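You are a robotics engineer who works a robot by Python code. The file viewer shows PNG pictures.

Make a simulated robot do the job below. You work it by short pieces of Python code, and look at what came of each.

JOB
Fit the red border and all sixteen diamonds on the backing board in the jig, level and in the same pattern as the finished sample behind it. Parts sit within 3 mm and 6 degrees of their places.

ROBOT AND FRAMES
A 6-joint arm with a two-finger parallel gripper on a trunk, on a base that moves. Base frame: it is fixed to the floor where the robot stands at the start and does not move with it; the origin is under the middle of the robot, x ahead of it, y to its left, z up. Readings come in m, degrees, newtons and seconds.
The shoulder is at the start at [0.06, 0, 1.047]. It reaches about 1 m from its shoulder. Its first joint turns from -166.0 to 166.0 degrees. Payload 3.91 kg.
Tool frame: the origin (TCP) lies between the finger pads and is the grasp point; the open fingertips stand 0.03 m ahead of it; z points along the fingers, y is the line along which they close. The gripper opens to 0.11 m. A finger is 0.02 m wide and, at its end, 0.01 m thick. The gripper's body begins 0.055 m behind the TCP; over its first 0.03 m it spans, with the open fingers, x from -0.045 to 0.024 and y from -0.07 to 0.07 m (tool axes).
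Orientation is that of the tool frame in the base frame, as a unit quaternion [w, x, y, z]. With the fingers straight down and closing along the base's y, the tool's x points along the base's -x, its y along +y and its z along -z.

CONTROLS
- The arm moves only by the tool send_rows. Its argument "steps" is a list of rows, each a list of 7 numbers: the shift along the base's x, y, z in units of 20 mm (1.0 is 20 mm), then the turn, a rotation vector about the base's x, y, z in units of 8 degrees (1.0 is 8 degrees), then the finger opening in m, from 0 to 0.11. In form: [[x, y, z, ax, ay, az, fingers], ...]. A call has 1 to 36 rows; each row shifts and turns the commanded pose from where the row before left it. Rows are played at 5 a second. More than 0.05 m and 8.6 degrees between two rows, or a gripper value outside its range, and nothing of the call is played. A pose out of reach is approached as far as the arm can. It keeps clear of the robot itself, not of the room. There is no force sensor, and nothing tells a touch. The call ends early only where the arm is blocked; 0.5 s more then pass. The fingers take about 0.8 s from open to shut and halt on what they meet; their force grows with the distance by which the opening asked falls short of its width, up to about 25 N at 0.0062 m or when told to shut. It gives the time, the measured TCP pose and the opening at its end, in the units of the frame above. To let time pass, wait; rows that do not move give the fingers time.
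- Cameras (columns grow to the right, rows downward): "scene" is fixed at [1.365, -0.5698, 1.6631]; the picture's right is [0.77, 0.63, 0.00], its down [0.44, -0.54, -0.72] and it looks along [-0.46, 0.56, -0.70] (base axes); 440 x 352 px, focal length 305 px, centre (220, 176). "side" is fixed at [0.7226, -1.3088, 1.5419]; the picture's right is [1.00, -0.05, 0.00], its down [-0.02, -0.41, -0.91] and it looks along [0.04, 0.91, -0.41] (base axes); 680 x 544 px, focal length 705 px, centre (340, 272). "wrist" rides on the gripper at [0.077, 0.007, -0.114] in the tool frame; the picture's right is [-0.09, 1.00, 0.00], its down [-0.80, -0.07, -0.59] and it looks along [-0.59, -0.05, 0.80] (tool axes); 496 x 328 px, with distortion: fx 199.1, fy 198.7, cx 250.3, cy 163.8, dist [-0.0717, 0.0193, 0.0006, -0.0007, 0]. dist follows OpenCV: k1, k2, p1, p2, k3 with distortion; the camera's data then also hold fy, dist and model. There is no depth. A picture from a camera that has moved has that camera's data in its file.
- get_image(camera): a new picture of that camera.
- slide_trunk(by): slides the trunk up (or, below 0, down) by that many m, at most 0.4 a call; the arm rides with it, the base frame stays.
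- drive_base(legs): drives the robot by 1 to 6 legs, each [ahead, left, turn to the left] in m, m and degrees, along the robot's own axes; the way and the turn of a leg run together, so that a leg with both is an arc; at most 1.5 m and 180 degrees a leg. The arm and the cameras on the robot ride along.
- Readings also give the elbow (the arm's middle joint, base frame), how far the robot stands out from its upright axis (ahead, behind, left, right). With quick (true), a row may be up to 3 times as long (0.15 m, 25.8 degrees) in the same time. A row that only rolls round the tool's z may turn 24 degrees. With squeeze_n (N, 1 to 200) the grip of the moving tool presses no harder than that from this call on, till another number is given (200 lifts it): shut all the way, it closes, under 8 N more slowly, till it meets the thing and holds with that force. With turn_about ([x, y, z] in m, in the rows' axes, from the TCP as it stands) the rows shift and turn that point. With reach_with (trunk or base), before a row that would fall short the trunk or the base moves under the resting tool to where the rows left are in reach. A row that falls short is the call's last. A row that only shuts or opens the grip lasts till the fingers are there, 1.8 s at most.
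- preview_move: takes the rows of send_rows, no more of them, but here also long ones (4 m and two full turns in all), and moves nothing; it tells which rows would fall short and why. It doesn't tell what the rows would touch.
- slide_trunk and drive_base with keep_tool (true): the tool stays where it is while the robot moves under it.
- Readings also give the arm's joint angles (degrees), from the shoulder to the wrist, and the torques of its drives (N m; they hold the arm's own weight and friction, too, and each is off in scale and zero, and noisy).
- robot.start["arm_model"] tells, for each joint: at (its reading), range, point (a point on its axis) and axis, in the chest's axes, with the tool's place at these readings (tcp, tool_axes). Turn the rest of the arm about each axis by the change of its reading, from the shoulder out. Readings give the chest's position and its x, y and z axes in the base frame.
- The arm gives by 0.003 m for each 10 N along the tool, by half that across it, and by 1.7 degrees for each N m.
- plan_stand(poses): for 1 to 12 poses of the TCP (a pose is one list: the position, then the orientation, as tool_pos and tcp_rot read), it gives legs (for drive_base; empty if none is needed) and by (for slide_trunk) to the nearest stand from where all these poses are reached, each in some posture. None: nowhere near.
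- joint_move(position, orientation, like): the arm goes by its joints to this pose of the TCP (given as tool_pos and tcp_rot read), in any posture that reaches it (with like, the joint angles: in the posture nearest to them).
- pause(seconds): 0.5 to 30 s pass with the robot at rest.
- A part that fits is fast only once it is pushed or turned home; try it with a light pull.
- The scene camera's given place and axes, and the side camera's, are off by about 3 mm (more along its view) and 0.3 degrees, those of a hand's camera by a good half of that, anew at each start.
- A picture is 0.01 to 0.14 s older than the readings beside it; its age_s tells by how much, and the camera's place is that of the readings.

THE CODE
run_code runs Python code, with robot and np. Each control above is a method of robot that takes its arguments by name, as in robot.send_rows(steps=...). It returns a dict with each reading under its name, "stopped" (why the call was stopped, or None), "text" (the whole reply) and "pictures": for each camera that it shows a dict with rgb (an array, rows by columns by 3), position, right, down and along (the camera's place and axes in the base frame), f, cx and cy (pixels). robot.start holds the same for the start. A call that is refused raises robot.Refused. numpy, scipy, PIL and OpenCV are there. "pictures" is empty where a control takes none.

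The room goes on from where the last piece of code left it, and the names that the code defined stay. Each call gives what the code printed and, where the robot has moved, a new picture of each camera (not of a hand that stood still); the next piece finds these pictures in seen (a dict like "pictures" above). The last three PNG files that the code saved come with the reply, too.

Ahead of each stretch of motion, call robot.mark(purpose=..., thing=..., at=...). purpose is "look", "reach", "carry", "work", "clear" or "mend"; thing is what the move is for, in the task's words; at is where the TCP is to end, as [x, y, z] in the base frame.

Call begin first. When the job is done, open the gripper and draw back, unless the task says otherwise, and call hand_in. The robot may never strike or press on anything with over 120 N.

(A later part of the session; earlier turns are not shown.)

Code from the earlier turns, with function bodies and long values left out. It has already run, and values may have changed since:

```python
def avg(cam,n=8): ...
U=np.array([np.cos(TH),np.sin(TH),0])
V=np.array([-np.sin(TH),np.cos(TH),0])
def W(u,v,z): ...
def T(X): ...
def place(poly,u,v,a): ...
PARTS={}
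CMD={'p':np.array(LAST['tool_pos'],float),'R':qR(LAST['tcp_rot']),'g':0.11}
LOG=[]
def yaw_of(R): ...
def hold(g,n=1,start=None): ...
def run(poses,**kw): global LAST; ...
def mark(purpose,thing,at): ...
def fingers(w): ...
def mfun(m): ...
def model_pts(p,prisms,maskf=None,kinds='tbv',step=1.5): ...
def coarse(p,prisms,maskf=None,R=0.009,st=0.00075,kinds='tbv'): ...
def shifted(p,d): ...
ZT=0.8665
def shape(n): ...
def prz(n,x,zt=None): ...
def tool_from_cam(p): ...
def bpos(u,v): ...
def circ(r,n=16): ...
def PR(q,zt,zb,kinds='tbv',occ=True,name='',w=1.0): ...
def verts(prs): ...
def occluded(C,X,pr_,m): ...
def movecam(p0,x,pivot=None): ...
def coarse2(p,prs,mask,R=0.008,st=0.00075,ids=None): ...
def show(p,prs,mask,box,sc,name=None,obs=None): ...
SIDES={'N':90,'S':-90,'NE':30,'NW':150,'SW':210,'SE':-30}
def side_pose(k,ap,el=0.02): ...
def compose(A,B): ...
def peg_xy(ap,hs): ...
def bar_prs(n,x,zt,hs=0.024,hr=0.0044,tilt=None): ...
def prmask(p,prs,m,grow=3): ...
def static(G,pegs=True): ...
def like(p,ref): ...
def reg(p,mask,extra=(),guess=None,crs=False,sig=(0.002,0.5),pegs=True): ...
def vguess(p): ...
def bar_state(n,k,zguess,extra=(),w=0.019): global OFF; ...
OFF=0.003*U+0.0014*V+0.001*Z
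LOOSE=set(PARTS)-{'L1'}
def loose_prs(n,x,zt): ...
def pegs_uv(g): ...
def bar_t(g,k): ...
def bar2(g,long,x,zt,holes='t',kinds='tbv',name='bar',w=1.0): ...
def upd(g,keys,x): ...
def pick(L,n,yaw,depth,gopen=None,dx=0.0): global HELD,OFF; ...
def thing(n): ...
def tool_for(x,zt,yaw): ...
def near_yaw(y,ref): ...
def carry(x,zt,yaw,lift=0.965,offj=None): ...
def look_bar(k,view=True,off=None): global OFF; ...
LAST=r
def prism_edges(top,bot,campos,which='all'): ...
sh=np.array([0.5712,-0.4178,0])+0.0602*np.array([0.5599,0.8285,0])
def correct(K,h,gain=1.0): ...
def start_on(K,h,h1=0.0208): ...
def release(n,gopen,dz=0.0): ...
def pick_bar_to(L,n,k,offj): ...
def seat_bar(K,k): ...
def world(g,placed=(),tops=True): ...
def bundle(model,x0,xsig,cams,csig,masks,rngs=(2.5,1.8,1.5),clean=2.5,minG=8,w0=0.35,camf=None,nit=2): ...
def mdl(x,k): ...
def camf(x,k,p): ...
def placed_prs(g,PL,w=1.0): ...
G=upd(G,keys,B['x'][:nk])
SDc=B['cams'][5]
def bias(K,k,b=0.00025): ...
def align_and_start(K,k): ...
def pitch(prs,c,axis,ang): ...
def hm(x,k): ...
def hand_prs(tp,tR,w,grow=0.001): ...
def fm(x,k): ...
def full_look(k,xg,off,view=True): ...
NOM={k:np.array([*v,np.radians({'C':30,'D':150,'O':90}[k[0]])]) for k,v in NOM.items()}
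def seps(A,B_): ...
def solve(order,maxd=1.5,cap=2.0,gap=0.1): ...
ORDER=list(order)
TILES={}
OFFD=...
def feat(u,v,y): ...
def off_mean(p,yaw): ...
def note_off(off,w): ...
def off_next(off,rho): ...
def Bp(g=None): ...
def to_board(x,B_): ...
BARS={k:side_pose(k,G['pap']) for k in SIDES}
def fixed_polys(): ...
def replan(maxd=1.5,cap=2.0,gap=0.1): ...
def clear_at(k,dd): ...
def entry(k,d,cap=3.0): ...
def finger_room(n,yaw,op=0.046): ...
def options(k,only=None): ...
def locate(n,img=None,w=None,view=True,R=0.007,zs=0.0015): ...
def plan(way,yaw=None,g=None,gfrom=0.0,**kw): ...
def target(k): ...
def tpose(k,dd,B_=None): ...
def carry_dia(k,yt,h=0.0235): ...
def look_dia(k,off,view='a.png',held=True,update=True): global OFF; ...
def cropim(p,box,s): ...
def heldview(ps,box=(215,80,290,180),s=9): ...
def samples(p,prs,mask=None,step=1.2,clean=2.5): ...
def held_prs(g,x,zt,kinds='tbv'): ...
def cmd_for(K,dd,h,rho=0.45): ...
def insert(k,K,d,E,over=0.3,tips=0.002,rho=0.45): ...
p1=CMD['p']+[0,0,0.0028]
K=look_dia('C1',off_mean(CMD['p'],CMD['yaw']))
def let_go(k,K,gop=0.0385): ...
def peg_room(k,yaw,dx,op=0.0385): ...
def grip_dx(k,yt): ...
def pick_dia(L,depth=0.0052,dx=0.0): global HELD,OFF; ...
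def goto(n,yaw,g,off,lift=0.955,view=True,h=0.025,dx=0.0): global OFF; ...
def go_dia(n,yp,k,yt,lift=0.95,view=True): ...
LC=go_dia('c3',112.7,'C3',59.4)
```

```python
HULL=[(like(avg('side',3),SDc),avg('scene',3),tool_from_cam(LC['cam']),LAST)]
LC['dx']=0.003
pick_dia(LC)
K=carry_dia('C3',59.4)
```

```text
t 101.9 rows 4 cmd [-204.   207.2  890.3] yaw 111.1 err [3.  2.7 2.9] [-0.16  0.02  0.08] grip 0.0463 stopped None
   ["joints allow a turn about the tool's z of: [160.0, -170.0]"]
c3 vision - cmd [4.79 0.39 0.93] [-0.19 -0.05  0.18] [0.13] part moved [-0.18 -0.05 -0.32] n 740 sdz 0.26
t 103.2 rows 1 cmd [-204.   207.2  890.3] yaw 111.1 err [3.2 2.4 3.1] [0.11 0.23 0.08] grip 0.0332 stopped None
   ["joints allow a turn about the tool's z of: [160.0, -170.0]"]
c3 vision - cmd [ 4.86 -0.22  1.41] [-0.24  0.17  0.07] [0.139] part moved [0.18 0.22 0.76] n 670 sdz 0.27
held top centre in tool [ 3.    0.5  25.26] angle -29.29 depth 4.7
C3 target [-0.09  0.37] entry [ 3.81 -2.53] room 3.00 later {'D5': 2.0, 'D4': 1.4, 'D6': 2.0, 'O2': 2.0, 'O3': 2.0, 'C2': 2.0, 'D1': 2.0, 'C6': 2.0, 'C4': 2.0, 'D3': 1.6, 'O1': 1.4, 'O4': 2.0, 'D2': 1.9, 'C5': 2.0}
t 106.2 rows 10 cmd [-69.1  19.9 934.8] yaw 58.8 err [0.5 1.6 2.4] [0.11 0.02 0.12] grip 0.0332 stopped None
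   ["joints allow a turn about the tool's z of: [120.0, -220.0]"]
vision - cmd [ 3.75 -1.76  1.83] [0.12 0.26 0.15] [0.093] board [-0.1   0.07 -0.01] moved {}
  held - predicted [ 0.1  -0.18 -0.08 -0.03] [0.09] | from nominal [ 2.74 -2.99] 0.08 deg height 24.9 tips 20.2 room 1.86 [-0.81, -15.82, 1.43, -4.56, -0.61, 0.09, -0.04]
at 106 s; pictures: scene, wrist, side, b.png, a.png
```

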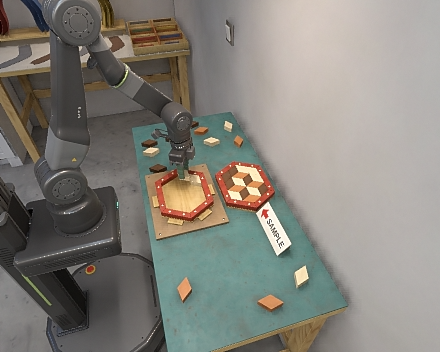

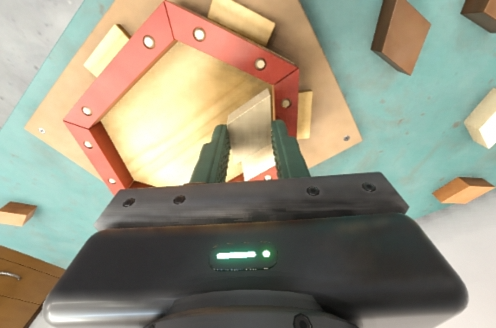

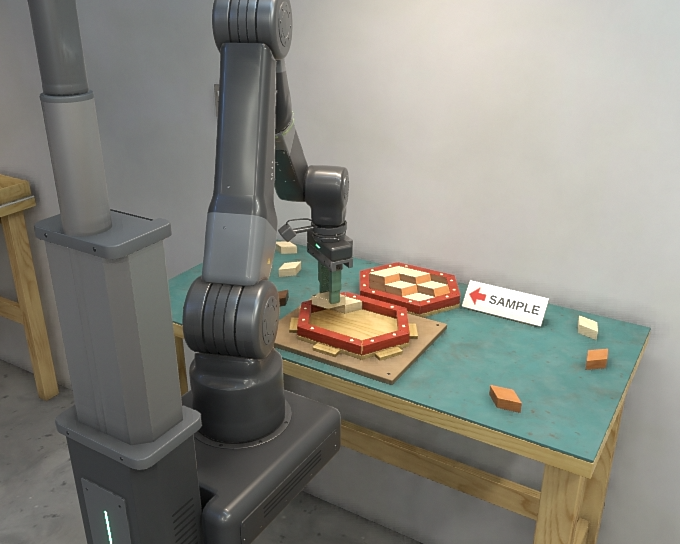

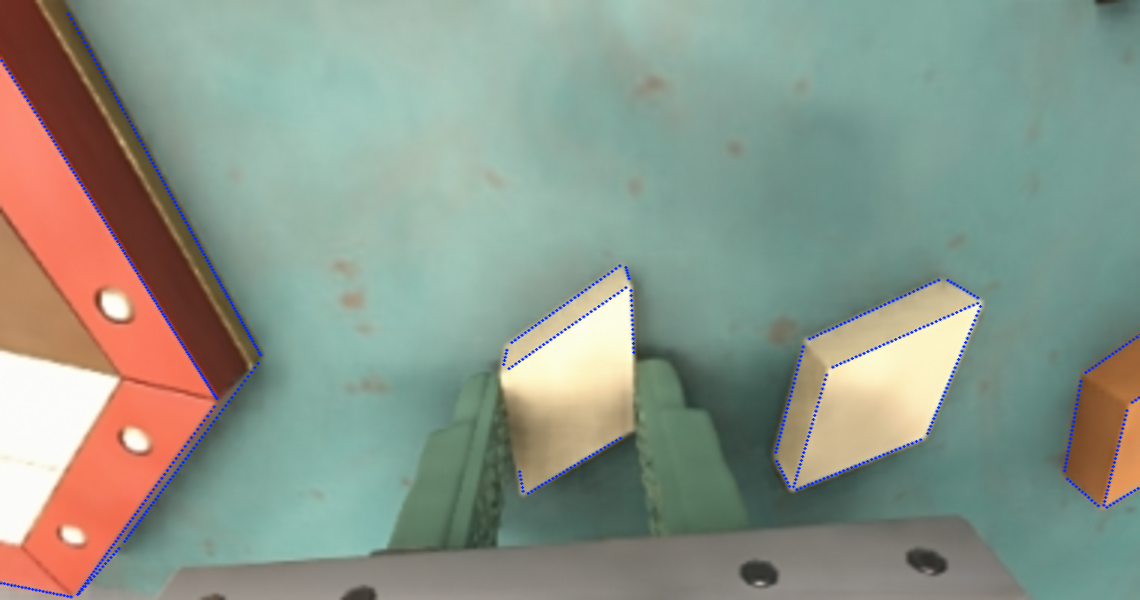

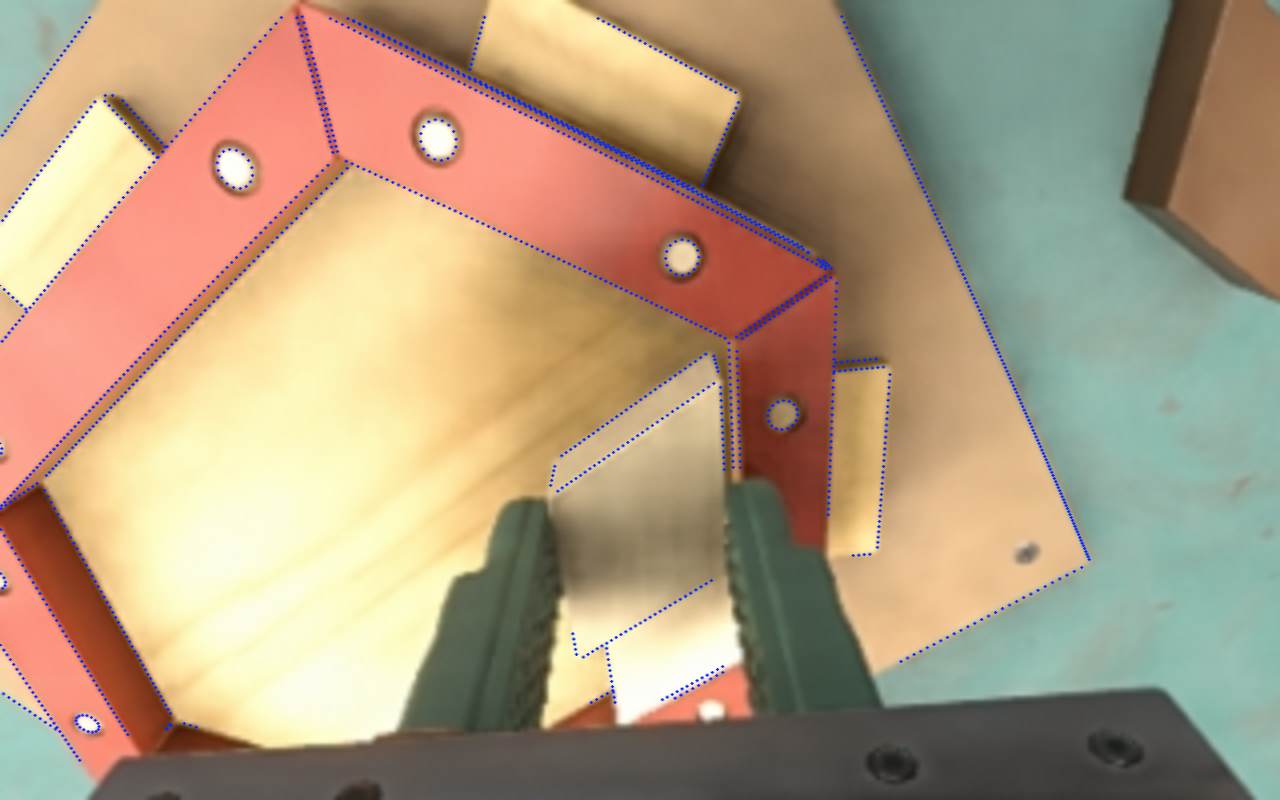

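```python
d,E,c_=target('C3'); d=d+np.array([0.15,0.35])
K=insert('C3',K,d,E,over=0.4,tips=0.003)
```

```text
C3 target [0.09 0.38] entry [ 3.79 -2.52] room 3.00 later {'D5': 2.0, 'D4': 1.4, 'D6': 2.0, 'O2': 2.0, 'O3': 2.0, 'C2': 2.0, 'D1': 2.0, 'C6': 2.0, 'C4': 2.0, 'D3': 1.6, 'O1': 1.4, 'O4': 2.0, 'D2': 1.9, 'C5': 1.9}
t 107.5 rows 5 cmd [-72.5  23.8 918.4] yaw 58.7 err [1.4 0.2 2.2] [ 0.14 -0.09  0.2 ] grip 0.0332 stopped None
   ["joints allow a turn about the tool's z of: [120.0, -220.0]"]
vision - cmd [ 5.42 -2.08  1.56] [0.14 0.26 0.2 ] [0.092] board [-0.1   0.01  0.06] moved {}
  held - predicted [ 0.34 -0.15 -0.12 -0.02] [0.138] | from nominal [1.31 0.68] -0.05 deg height 8.2 tips 3.5 room -0.18 [-0.97, -15.73, 1.36, -4.0, -0.39, -0.17, -0.13]
at 108 s; pictures: scene, wrist, side, a.png
```

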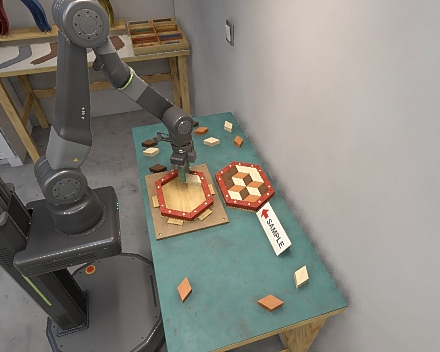

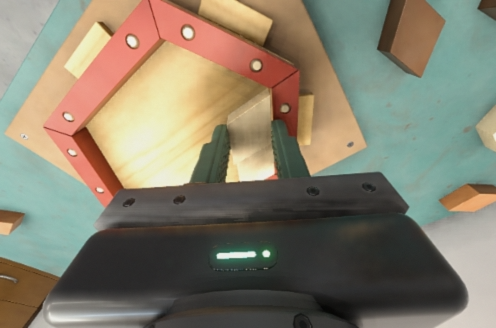

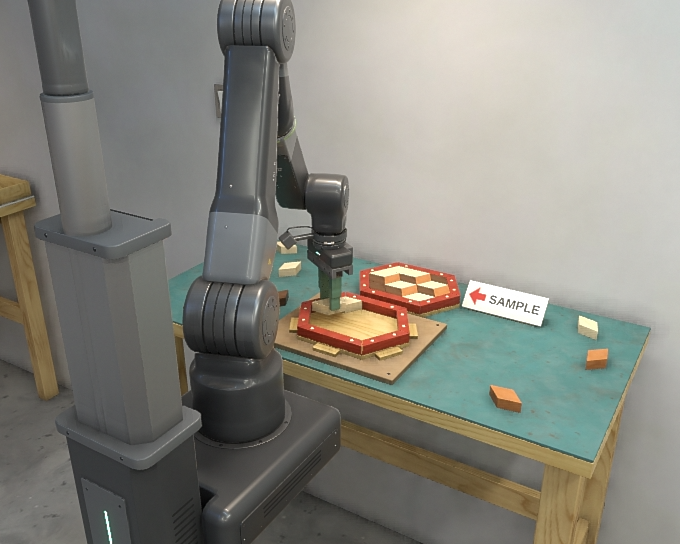

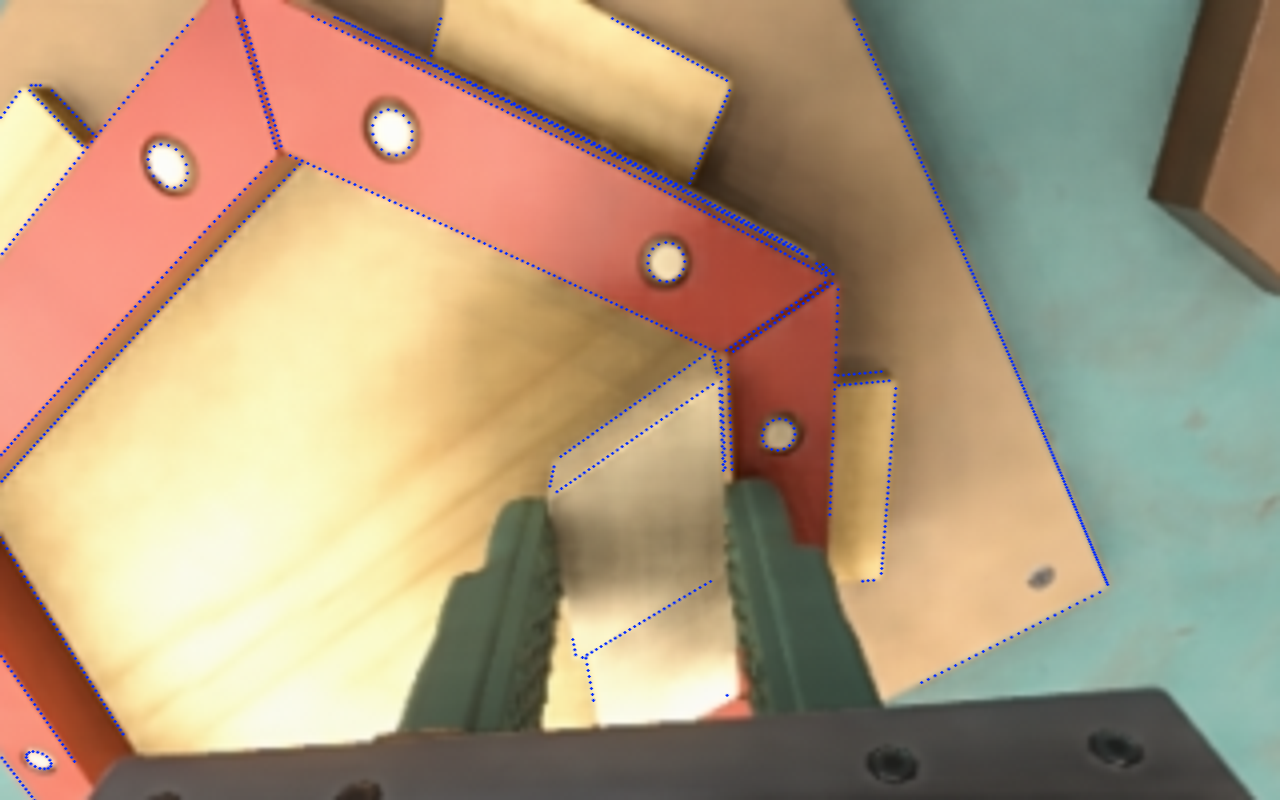

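```python
def nudge(k,K,d,tips=0.0028,rho=0.6):
    p=cmd_for(K,d,K['h']-K['tips']+tips,rho); mark('carry',thing(HELD['n']),p)
    run(plan([p],yaw=CMD['yaw']-(K['a'] if abs(K['a'])>0.006 else 0),nmin=1)); return look_dia(k,off_next(K['off'],rho))
K=nudge('C3',K,np.array([-0.2,0.9]))
if np.linalg.norm(K['d']-[0,0.8])<0.8: K2=let_go('C3',K)
```

```text
t 108.1 rows 1 cmd [-73.8  23.8 918.1] yaw 58.7 err [3.4 0.8 2.7] [0.11 0.02 0.09] grip 0.0332 stopped None
   ["joints allow a turn about the tool's z of: [120.0, -220.0]"]
vision - cmd [ 5.76 -2.    1.75] [0.12 0.28 0.21] [0.094] board [-0.04  0.02  0.01] moved {}
  held - predicted [-0.12 -0.15 -0.13 -0.03] [0.119] | from nominal [-0.12  0.71] -0.04 deg height 8.1 tips 3.4 room -0.18 [-1.96, -15.0, 1.38, -4.81, -0.15, -0.7, -0.1]
t 108.9 rows 1 cmd [-73.8  23.8 918.1] yaw 58.7 err [0.2 2.5 2.5] [0.11 0.02 0.2 ] grip 0.0386 stopped None
   ["joints allow a turn about the tool's z of: [120.0, -220.0]"]
vision - cmd [ 3.43 -0.27  1.63] [0.1  0.31 0.21] [0.098] board [ 0.41 -0.3   0.03] moved {}
C3 lies at [ 0.02  0.46 -0.33]
at 109 s; pictures: scene, wrist, side, a.png, b.png
```

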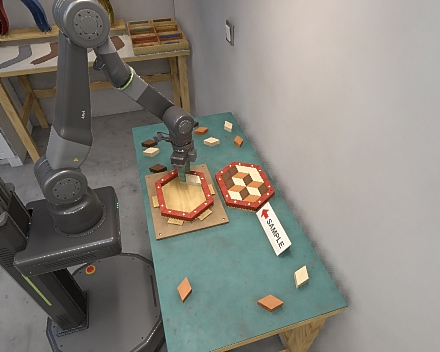

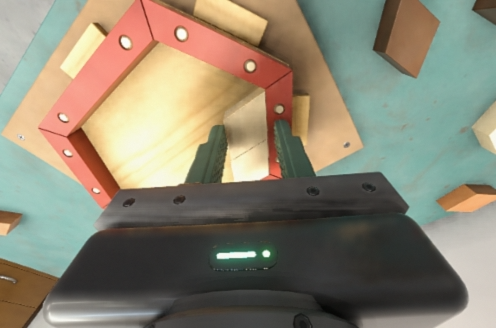

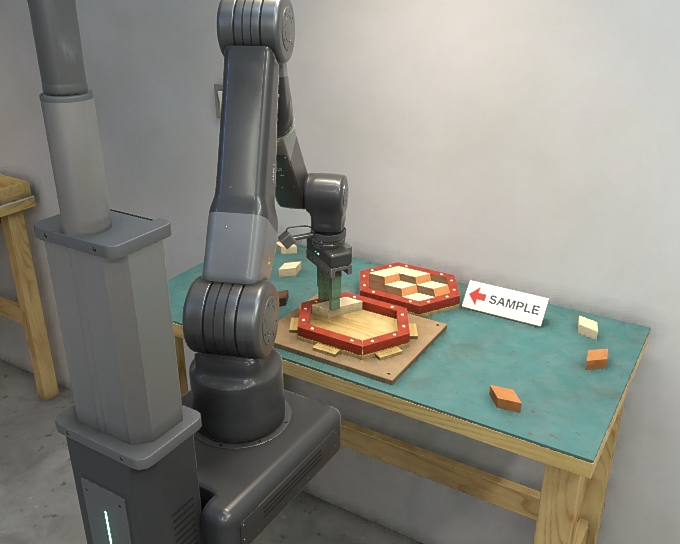

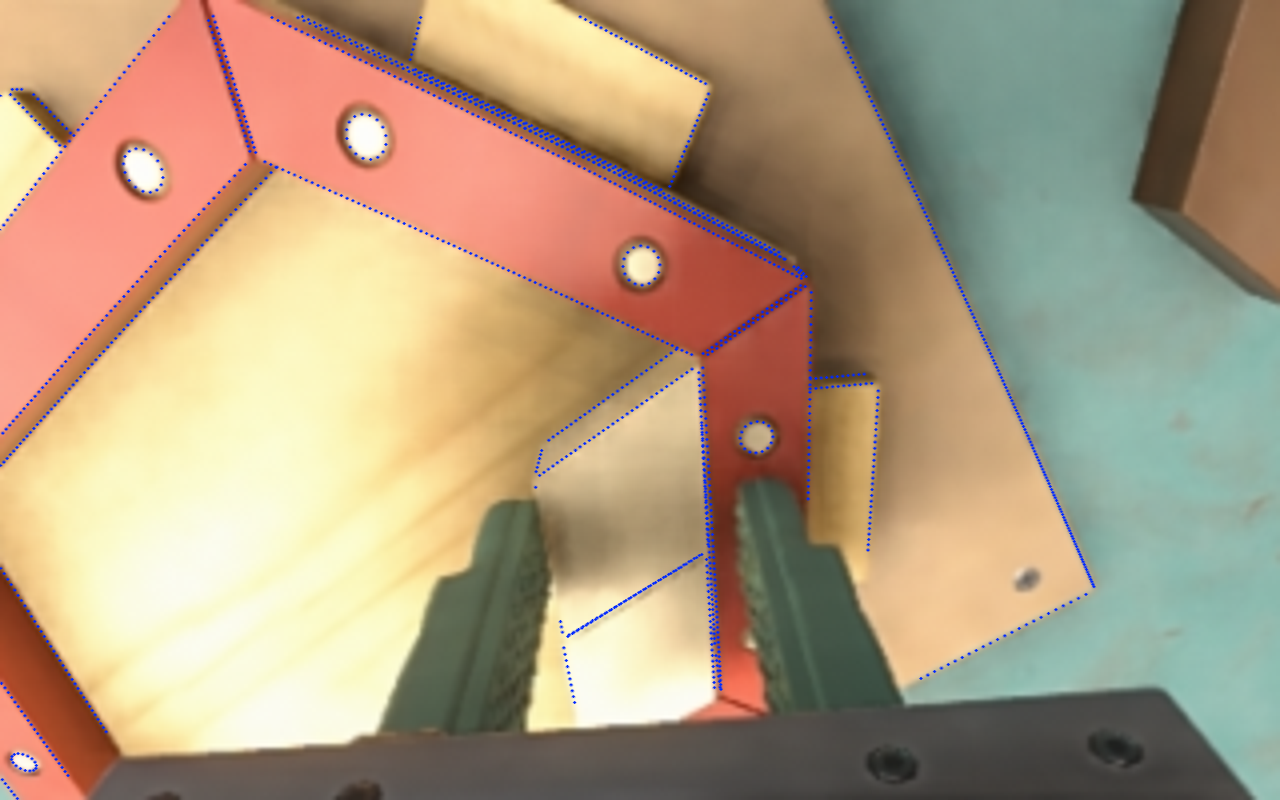

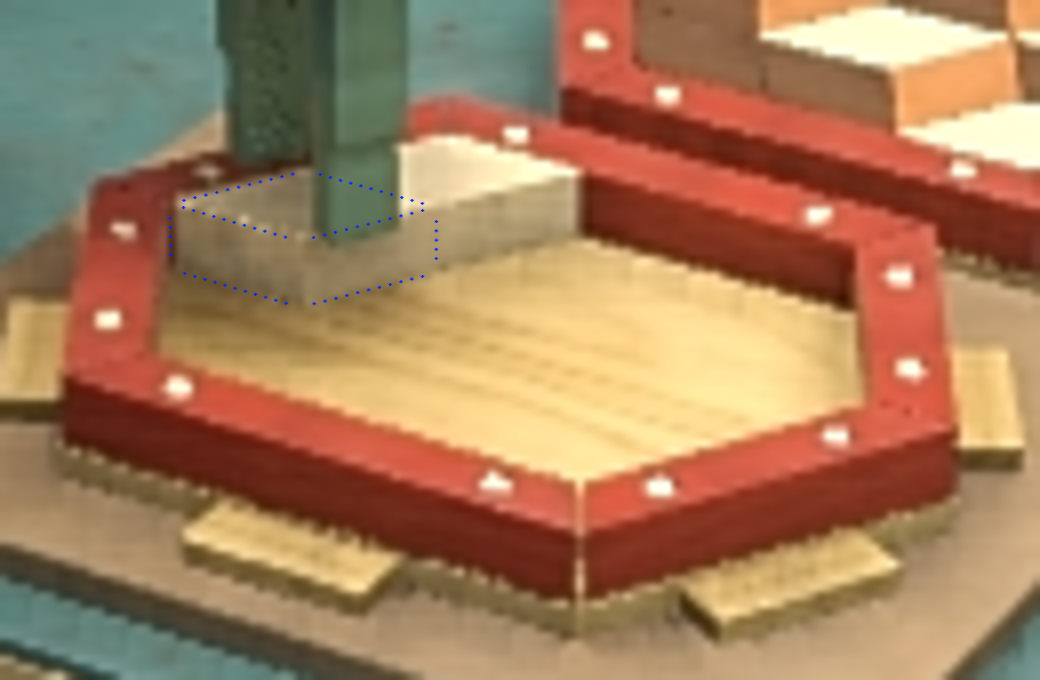

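```python
for c_,r_ in LOG[-16:]: print(r_['time_s'],(T(c_['p'])*1000).round(1),r_['joint angles'],r_['joint torques'],r_['grip_width'],r_['chest axes'][2],r_['chest position'])
print(K2['tips'])
# gravity model from free poses
def gfeat(q):
    a_=np.radians(q[1]); b_=np.radians(q[1]+q[3]); return [1,np.sin(a_),np.cos(a_),np.sin(b_),np.cos(b_)]
A=np.array([gfeat(r_['joint angles']) for c_,r_ in LOG]); Y=np.array([r_['joint torques'] for c_,r_ in LOG]); w=np.ones(len(A))
for it in range(20):
    CO=np.linalg.lstsq(A*w[:,None],Y*w[:,None],rcond=None)[0]; R_=Y-A@CO; w=1/np.sqrt(1+(np.linalg.norm(R_[:,[0,1,3,5]],axis=1)/0.5)**4)
print(np.median(np.abs(R_),0))
def force(r_):
    """force of the hand on the world: radial out, tangential (ccw), down"""
    q=r_['joint angles']; t=np.array(r_['joint torques'])-np.array(gfeat(q))@CO; p=np.array(r_['tool_pos']); rr=np.hypot(*(p-sh)[:2]); zt=p[2]-0.032-1.047; el=np.array(r_['elbow']); re=np.hypot(*(el-sh)[:2]); ze=el[2]-1.047
    M=np.array([[zt,rr],[zt-ze,rr-re],[-0.237,0]]); wv=np.array([1/0.35,1/0.35,1/0.06]); f=np.linalg.lstsq(M*wv[:,None],t[[1,3,5]]*wv,rcond=None)[0]
    return np.array([f[0],-t[0]/rr,f[1]]).round(1)
for c_,r_ in LOG[-16:]: print(r_['time_s'],force(r_))
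sd=like(avg('side',8),SDc); tp,tR=tool_from_cam(K2['p']); PP=hand_prs(tp,tR,0.0386,-0.001)+placed_prs(G,{q:compose(Bp(),v) for q,v in {**BARS,**TILES}.items()})
show(sd,PP,None,(305,280,360,320),25,'a.png');
```

```text
86.4 [ 84.1 -37.5 921. ] [5.6, 27.1, 0.0, 118.4, 0.1, 34.4, 24.6] [-0.86, -14.27, 1.33, -3.97, -0.62, 0.05, -0.03] 0.0192 [0.0005, 0.0004, 1.0] [0.5727, -0.4195, 1.0473]
87.6 [ 84.1 -37.5 902.2] [5.6, 29.8, 0.0, 118.7, 0.2, 31.5, 24.5] [-0.13, -11.86, 1.4, -2.73, -0.17, -0.43, -0.13] 0.0192 [0.0002, 0.0001, 1.0] [0.5724, -0.4199, 1.0476]
88.7 [ 84.1 -37.5 904.2] [5.6, 29.9, 0.0, 118.7, 0.2, 31.4, 25.0] [-0.38, -15.26, 1.51, -2.81, -0.43, 0.01, -0.06] 0.0287 [0.0005, 0.0004, 1.0] [0.5728, -0.4195, 1.0473]
90.8 [199.9  51.4 915.8] [19.8, 38.4, 0.0, 97.1, -0.1, 44.3, 48.6] [-0.54, -20.3, 1.39, -4.59, -0.69, -0.03, -0.12] 0.0491 [0.0011, 0.0006, 1.0] [0.5734, -0.4194, 1.0474]
92.8 [199.5  51.4 890.1] [19.7, 41.5, 0.0, 97.7, 0.0, 40.8, 47.7] [-0.47, -21.01, 1.41, -4.22, -0.53, 0.08, -0.12] 0.0331 [0.0011, 0.0005, 1.0] [0.5734, -0.4194, 1.0474]
95.2 [-52.1  52.6 932.4] [-15.4, 31.8, 0.0, 105.9, -0.3, 42.2, 46.4] [-0.39, -17.75, 1.44, -4.44, -0.55, -0.01, -0.05] 0.0331 [0.0003, 0.001, 1.0] [0.5726, -0.419, 1.0474]
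96.4 [-54.7  57.1 917.8] [-15.5, 33.9, 0.0, 105.5, -0.2, 40.6, 45.9] [-1.12, -16.06, 1.43, -5.56, -0.22, -1.02, 0.01] 0.0331 [0.0002, 0.0004, 1.0] [0.5724, -0.4196, 1.0475]
97.1 [-54.7  57.1 920.6] [-15.6, 33.8, 0.0, 105.3, -0.2, 40.9, 46.1] [-0.17, -18.08, 1.35, -5.07, -0.61, -0.16, -0.12] 0.0331 [0.0002, 0.0008, 1.0] [0.5724, -0.4191, 1.0473]
98.1 [-54.7  57.1 920.6] [-15.7, 33.8, 0.0, 105.3, -0.2, 41.0, 46.2] [-0.42, -18.05, 1.34, -4.09, -0.53, 0.04, -0.08] 0.0386 [0.0003, 0.0009, 1.0] [0.5725, -0.419, 1.0474]
100.8 [-202.6  205.5  914.9] [-25.8, 50.4, 0.0, 72.3, 0.0, 57.1, 2.8] [-0.19, -26.14, 1.33, -5.94, -0.72, -0.03, -0.1] 0.0463 [0.0001, 0.0017, 1.0] [0.5713, -0.4159, 1.0471]
101.9 [-204.   207.2  890.3] [-25.7, 52.9, 0.0, 72.1, 0.0, 55.0, 4.2] [-0.31, -26.28, 1.46, -5.71, -0.69, -0.02, -0.11] 0.0463 [0.0001, 0.0018, 1.0] [0.5713, -0.4158, 1.0471]
103.2 [-204.   207.2  890.3] [-25.6, 52.8, 0.0, 72.2, 0.4, 54.9, 3.8] [-0.74, -26.55, 1.48, -5.87, -0.81, 0.05, -0.06] 0.0332 [0.0001, 0.0018, 1.0] [0.5713, -0.4159, 1.047]
106.2 [-69.1  19.9 934.8] [-19.4, 28.9, 0.0, 110.3, 0.0, 40.7, 50.1] [-0.81, -15.82, 1.43, -4.56, -0.61, 0.09, -0.04] 0.0332 [0.0001, 0.0009, 1.0] [0.5711, -0.4183, 1.047]
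107.5 [-72.5  23.8 918.4] [-19.5, 31.5, 0.0, 110.3, 0.0, 38.0, 50.3] [-0.97, -15.73, 1.36, -4.0, -0.39, -0.17, -0.13] 0.0332 [0.0001, 0.0006, 1.0] [0.5712, -0.4185, 1.0471]
108.1 [-73.8  23.8 918.1] [-19.7, 31.6, 0.0, 110.2, 0.0, 38.1, 50.4] [-1.96, -15.0, 1.38, -4.81, -0.15, -0.7, -0.1] 0.0332 [0.0002, 0.0003, 1.0] [0.5715, -0.4188, 1.0471]
108.9 [-73.8  23.8 918.1] [-19.8, 31.7, 0.0, 110.0, 0.1, 38.2, 50.5] [-0.16, -15.32, 1.44, -2.6, -0.32, 0.15, -0.11] 0.0386 [0.0, 0.0007, 1.0] [0.5701, -0.4175, 1.0471]
0.003300133000312882
[0.25902875 0.31845259 0.03975881 0.23603981 0.06225557 0.04740292
 0.03070763]
86.4 [ 0.   0.9 -0.2]
87.6 [ 2.  -1.2 10.9]
88.7 [ 0.1 -0.4 -0. ]
90.8 [ 0.2 -0.   0. ]
92.8 [-0.2 -0.3 -0.7]
95.2 [ 0.1 -0.4 -0.5]
96.4 [4.5 1.4 6.3]
97.1 [ 0.8 -1.  -0.3]
98.1 [-0.1 -0.4 -0. ]
100.8 [ 0.1 -0.5 -0.1]
101.9 [ 0.1 -0.4  0.2]
103.2 [-0.2  0.3 -0.5]
106.2 [-0.2  0.7  0. ]
107.5 [0.9 1.1 2.8]
108.1 [3.1 3.8 5.7]
108.9 [-0.6 -1.1  4.1]
at 109 s; pictures: a.png
```

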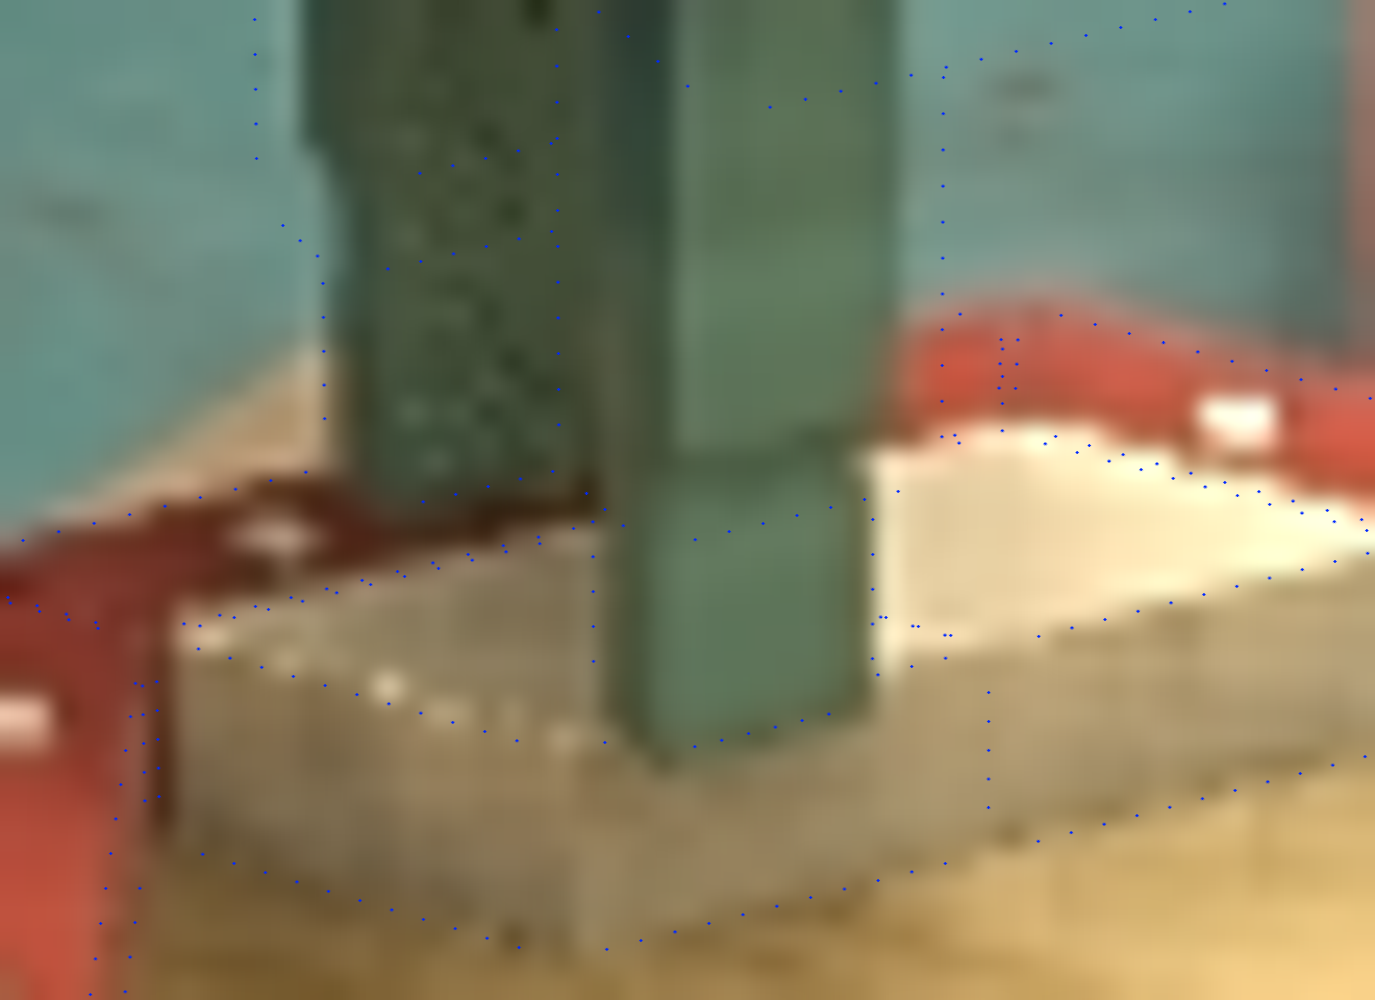

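```python
_run=run
def run(poses,**kw):
    r=_run(poses,**kw); print('   force out/ccw/down',force(r)); return r
def tips_for(k,yt): return 0.0052 if peg_room(k,np.radians(yt),0)<0.001 else 0.0046
def go_dia(n,yp,k,yt,lift=0.952,view=True):
    yp=np.radians(yp); L=goto(n,yp,0.046,off_mean(W(*PARTS[n][:2],0.9),yp),lift=lift,view=view,h=0.022); note_off(L['off'],0.6); L.update(yp=yp,n=n,dx=0,k=k,yt=yt); return L
def pick_dia(L,depth=0.0033,tol=0.0012):
    global HELD,OFF
    n=L['n']; s=np.radians(30)*np.sign((L['yp']-PARTS[n][2]+np.pi/2)%np.pi-np.pi/2); yaw=L['yp']+(L['ang']+s-L['yp']+np.pi/2)%np.pi-np.pi/2
    o=off_next(L['off'],0.45); g=L['c']+L['off']-o+[0,0,0.03-depth]
    mark('reach',thing(n),g)
    P=plan([g+[0,0,0.013],g],yaw=yaw,vmax=0.011,rad=0.01,hold1=0.01); run(P)
    PARTS[n][:3]=L['x']; OFF=o; L1=locate(n,view=False,R=0.002,zs=0.0008); tp,tR=tool_from_cam(L1['cam']); dep=ZT-(tp[2]-0.03); P=[]
    if abs(dep-depth)>tol: print('depth was',dep); P=plan([CMD['p']+[0,0,(dep-depth)*0.7]],nmin=1)
    r=run(P+hold(0.0,1,P[-1] if P else None))
    OFF=L1['off']; L2=locate(n,w=r['grip_width'],view='b.png',R=0.003,zs=0.0008); LOOSE.discard(n); note_off(L2['off'],1)
    tp,tR=tool_from_cam(L2['cam']); x=L2['x']
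    HELD=dict(n=n,c=tR.inv().apply(W(x[0],x[1],ZT)-tp),ang=(x[2]-yaw_of(tR)+np.pi/2)%np.pi-np.pi/2,w=r['grip_width'],L=L2)
    print('held top centre in tool',(HELD['c']*1000).round(2),'angle',np.degrees(HELD['ang']).round(2),'depth %.1f'%(30-HELD['c'][2]*1000))
    assert 0.031<r['grip_width']<0.0355 and 0.001<0.03-HELD['c'][2]<0.007 and abs(abs(np.degrees(HELD['ang']))-30)<2
    HELD['c'][1]=(HELD['c'][1]+0.0002)/2; HELD['ang']=(HELD['ang']+np.sign(HELD['ang'])*np.pi/6+0.004)/2
OFFD[:]=[o for o in OFFD]
LC=go_dia('d6',49.0,'D5',119.4)
```

```text
t 110.6 rows 6 cmd [-177.8  -63.5  918.4] yaw 49.0 err [ 0.7 -0.6  0.8] [ 0.24 -0.08 -0.18] grip 0.0455 stopped None
   ["joints allow a turn about the tool's z of: [90.0, -250.0]"]
   force out/ccw/down [ 0.3 -1.2  1.3]
d6 vision - cmd [ 4.86 -2.74  0.05] [ 0.14  0.1  -0.15] [0.079] part moved [-0.51  1.23 -0.17] n 467 sdz 0.49
at 111 s; pictures: scene, wrist, side, a.png
```

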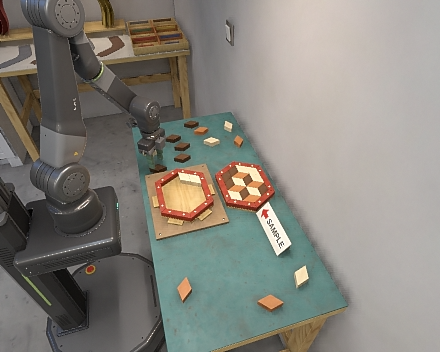

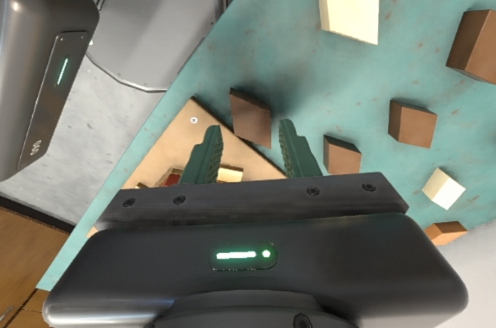

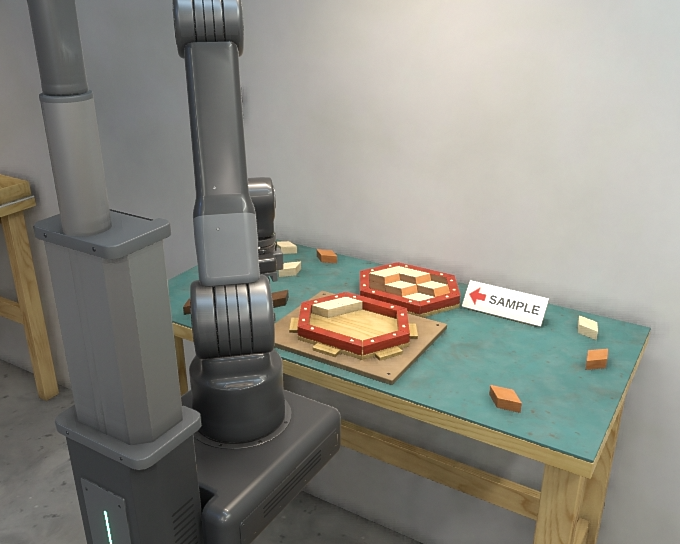

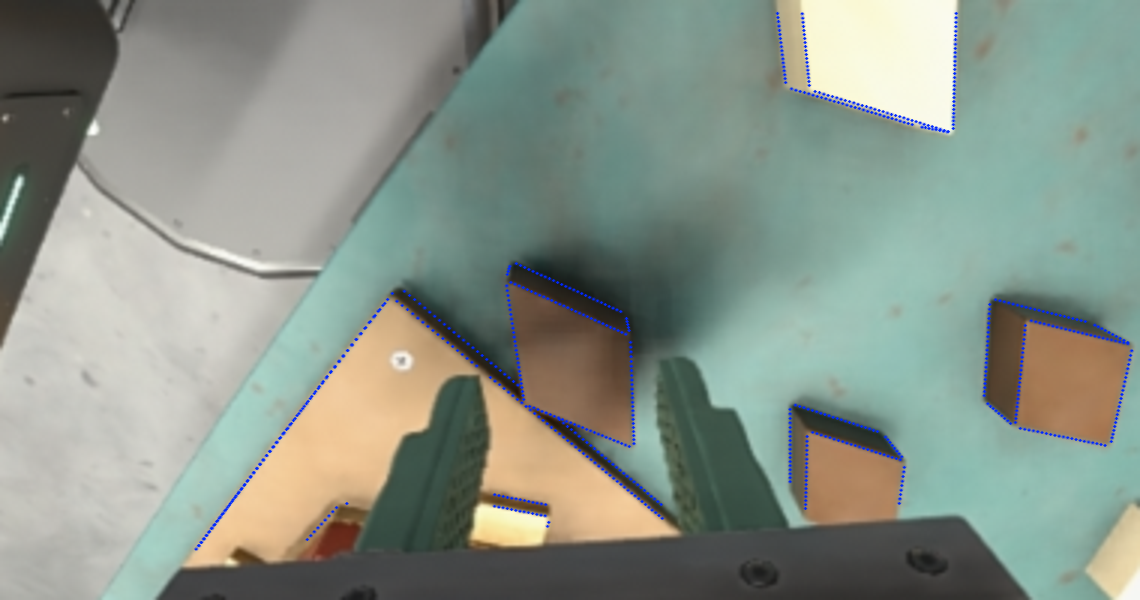

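```python
pick_dia(LC,depth=0.003)
K=carry_dia('D5',119.4)
```

```text
t 111.9 rows 4 cmd [-178.4  -62.1  893.4] yaw 49.0 err [ 1.  -0.5  1.1] [ 0.23  0.03 -0.05] grip 0.0455 stopped None
   ["joints allow a turn about the tool's z of: [90.0, -250.0]"]
   force out/ccw/down [0.3 1.4 1.7]
d6 vision - cmd [ 5.16 -1.93  0.01] [ 0.11  0.22 -0.11] [0.116] part moved [0.02 0.05 0.35] n 427 sdz 0.36
t 113.6 rows 1 cmd [-178.4  -62.1  893.4] yaw 49.0 err [2.1 1.3 2.5] [ 0.23  0.03 -0.05] grip 0.0332 stopped None
   ["joints allow a turn about the tool's z of: [90.0, -250.0]"]
   force out/ccw/down [ 0.  -1.9  6.8]
d6 vision - cmd [ 5.52 -1.83  0.56] [ 0.13  0.05 -0.09] [0.101] part moved [0.17 0.13 0.02] n 384 sdz 0.37
held top centre in tool [ 0.81 -0.05 27.48] angle 29.96 depth 2.5
D5 target [ 0.07 -0.87] entry [1.77 2.03] room 3.00 later {'D4': 1.4, 'D6': 2.0, 'O2': 2.0, 'O3': 2.0, 'C2': 2.0, 'D1': 2.0, 'C6': 2.0, 'C4': 2.0, 'D3': 1.4, 'O1': 1.5, 'O4': 2.0, 'D2': 1.8, 'C5': 1.9}
t 116.8 rows 12 cmd [-53.3 -46.8 937. ] yaw 119.5 err [ 2.3  0.8 -1.1] [0.09 0.24 0.03] grip 0.0332 stopped None
   ["joints allow a turn about the tool's z of: [180.0, -160.0]"]
   force out/ccw/down [-0.6 -0.3 -1.1]
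vision - cmd [ 5.01 -1.48 -1.74] [-0.32  0.19 -0.04] [0.089] board [ 0.13  0.09 -0.11] moved {}
  held - predicted [ 0.21 -0.15 -0.25  0.02] [0.114] | from nominal [2.55 1.45] -0.19 deg height 21.3 tips 18.8 room 2.18 [-0.51, -13.18, 1.26, -3.7, -0.48, 0.14, -0.03]
at 117 s; pictures: scene, wrist, side, b.png, a.png
```

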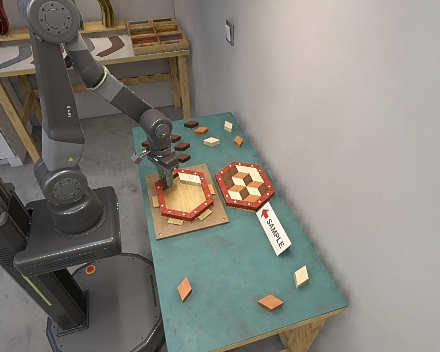

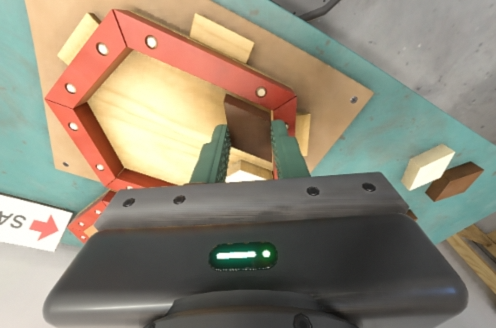

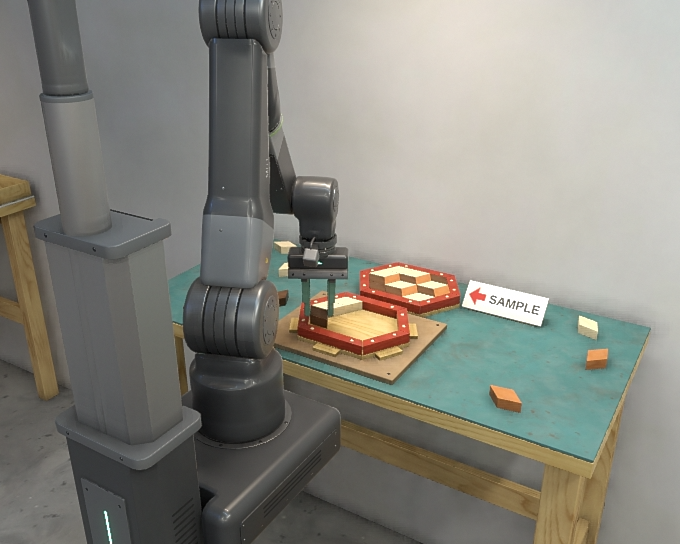

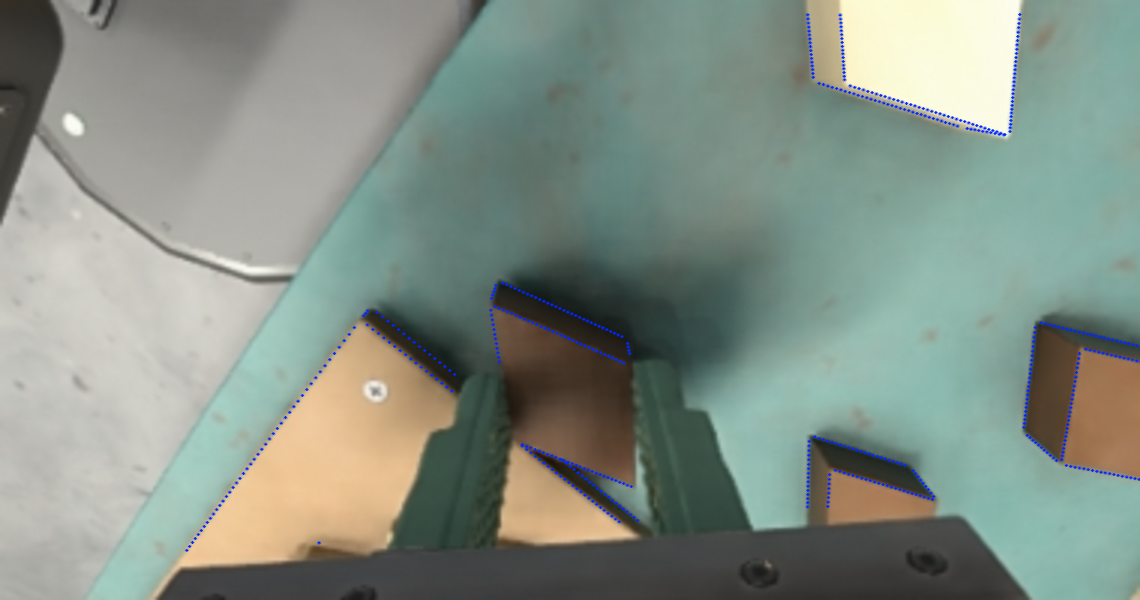

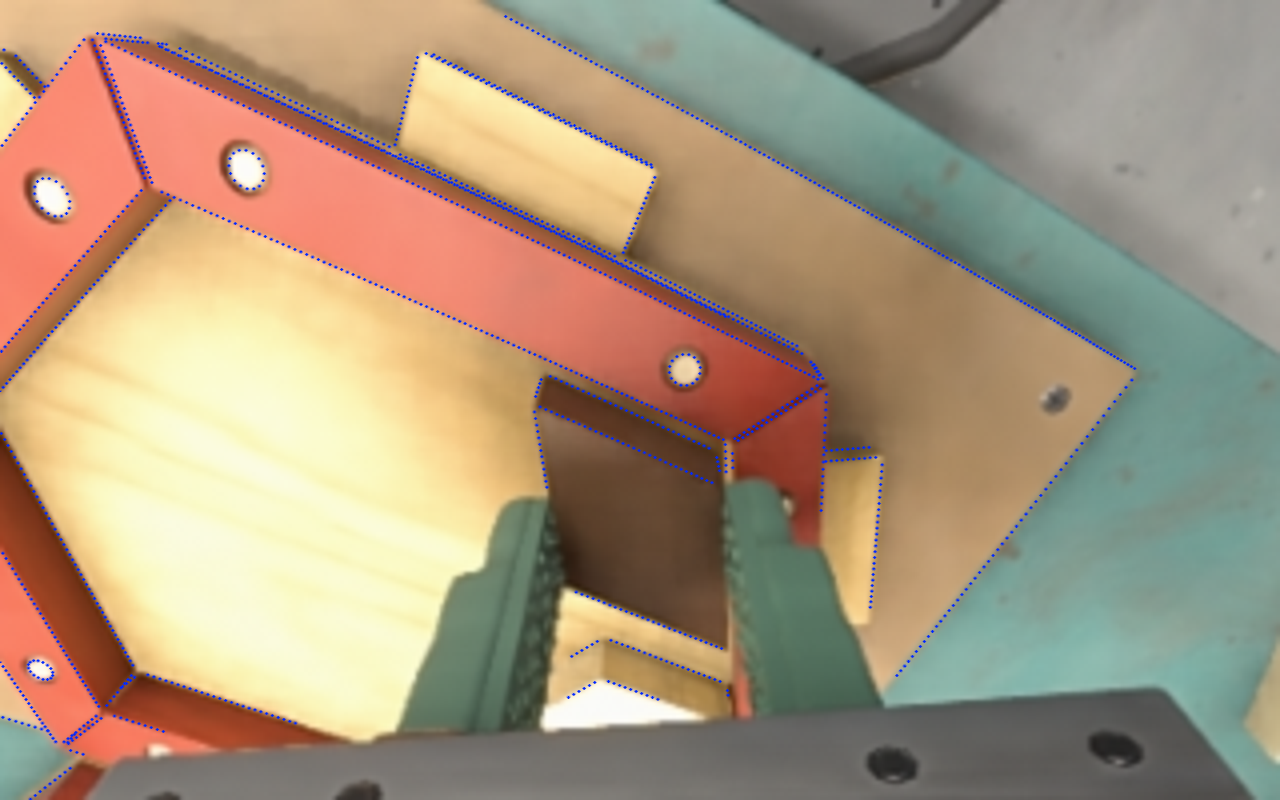

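```python
def finish(k,K,d,yt,tol=0.85):
    tp_=tips_for(k,yt)
    for i in range(2):
        f=force(LAST); err=np.linalg.norm(K['d']-d)
        if K['tips']>0.009 or f[2]>9: print('NOT IN'); return K
        if err<tol and K['tips']<tp_+0.0018: return let_go(k,K)
        if i==0: K=nudge(k,K,d+(d-K['d'])/max(err,1e-6)*0.2,tips=tp_)
    print('CHECK'); return K
d,E,c_=target('D5')
K=insert('D5',K,d,E,over=0.5,tips=0.0052)
K2=finish('D5',K,d,119.4)
```

```text
D5 target [ 0.   -0.63] entry [1.6  2.27] room 3.00 later {'D4': 1.4, 'D6': 2.0, 'O2': 2.0, 'O3': 2.0, 'C2': 2.0, 'D1': 2.0, 'C6': 2.0, 'C4': 2.0, 'D3': 1.4, 'O1': 1.5, 'O4': 2.0, 'D2': 1.8, 'C5': 1.8}
t 118.1 rows 5 cmd [-55.7 -49.4 922.2] yaw 119.7 err [3.1 1.9 0.4] [ 0.09  0.24 -0.32] grip 0.0332 stopped None
   ["joints allow a turn about the tool's z of: [180.0, -160.0]"]
   force out/ccw/down [-0.1  0.1 -0.4]
vision - cmd [ 5.44 -1.09 -1.07] [-0.33  0.22 -0.22] [0.082] board [ 0.16 -0.08 -0.01] moved {}
  held - predicted [ 0.07 -0.02 -0.04 -0.02] [0.111] | from nominal [ 0.27 -0.44] -0.01 deg height 7.2 tips 4.7 room 0.18 [-0.58, -13.65, 1.42, -3.08, -0.38, 0.04, -0.11]
t 118.9 rows 1 cmd [-55.7 -49.4 922.2] yaw 119.7 err [2.5 1.9 0.1] [-0.07  0.25 -0.32] grip 0.038 stopped None
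   ["joints allow a turn about the tool's z of: [180.0, -160.0]"]
   force out/ccw/down [-0.3  0.2 -0.8]
vision - cmd [ 4.77 -1.03 -0.76] [-0.35  0.21 -0.23] [0.083] board [ 0.14 -0.09 -0.02] moved {'D5': [-0.7, 0.8, -0.1]}
D5 lies at [-0.4   0.34 -0.14]
at 119 s; pictures: scene, wrist, side, a.png, b.png
```

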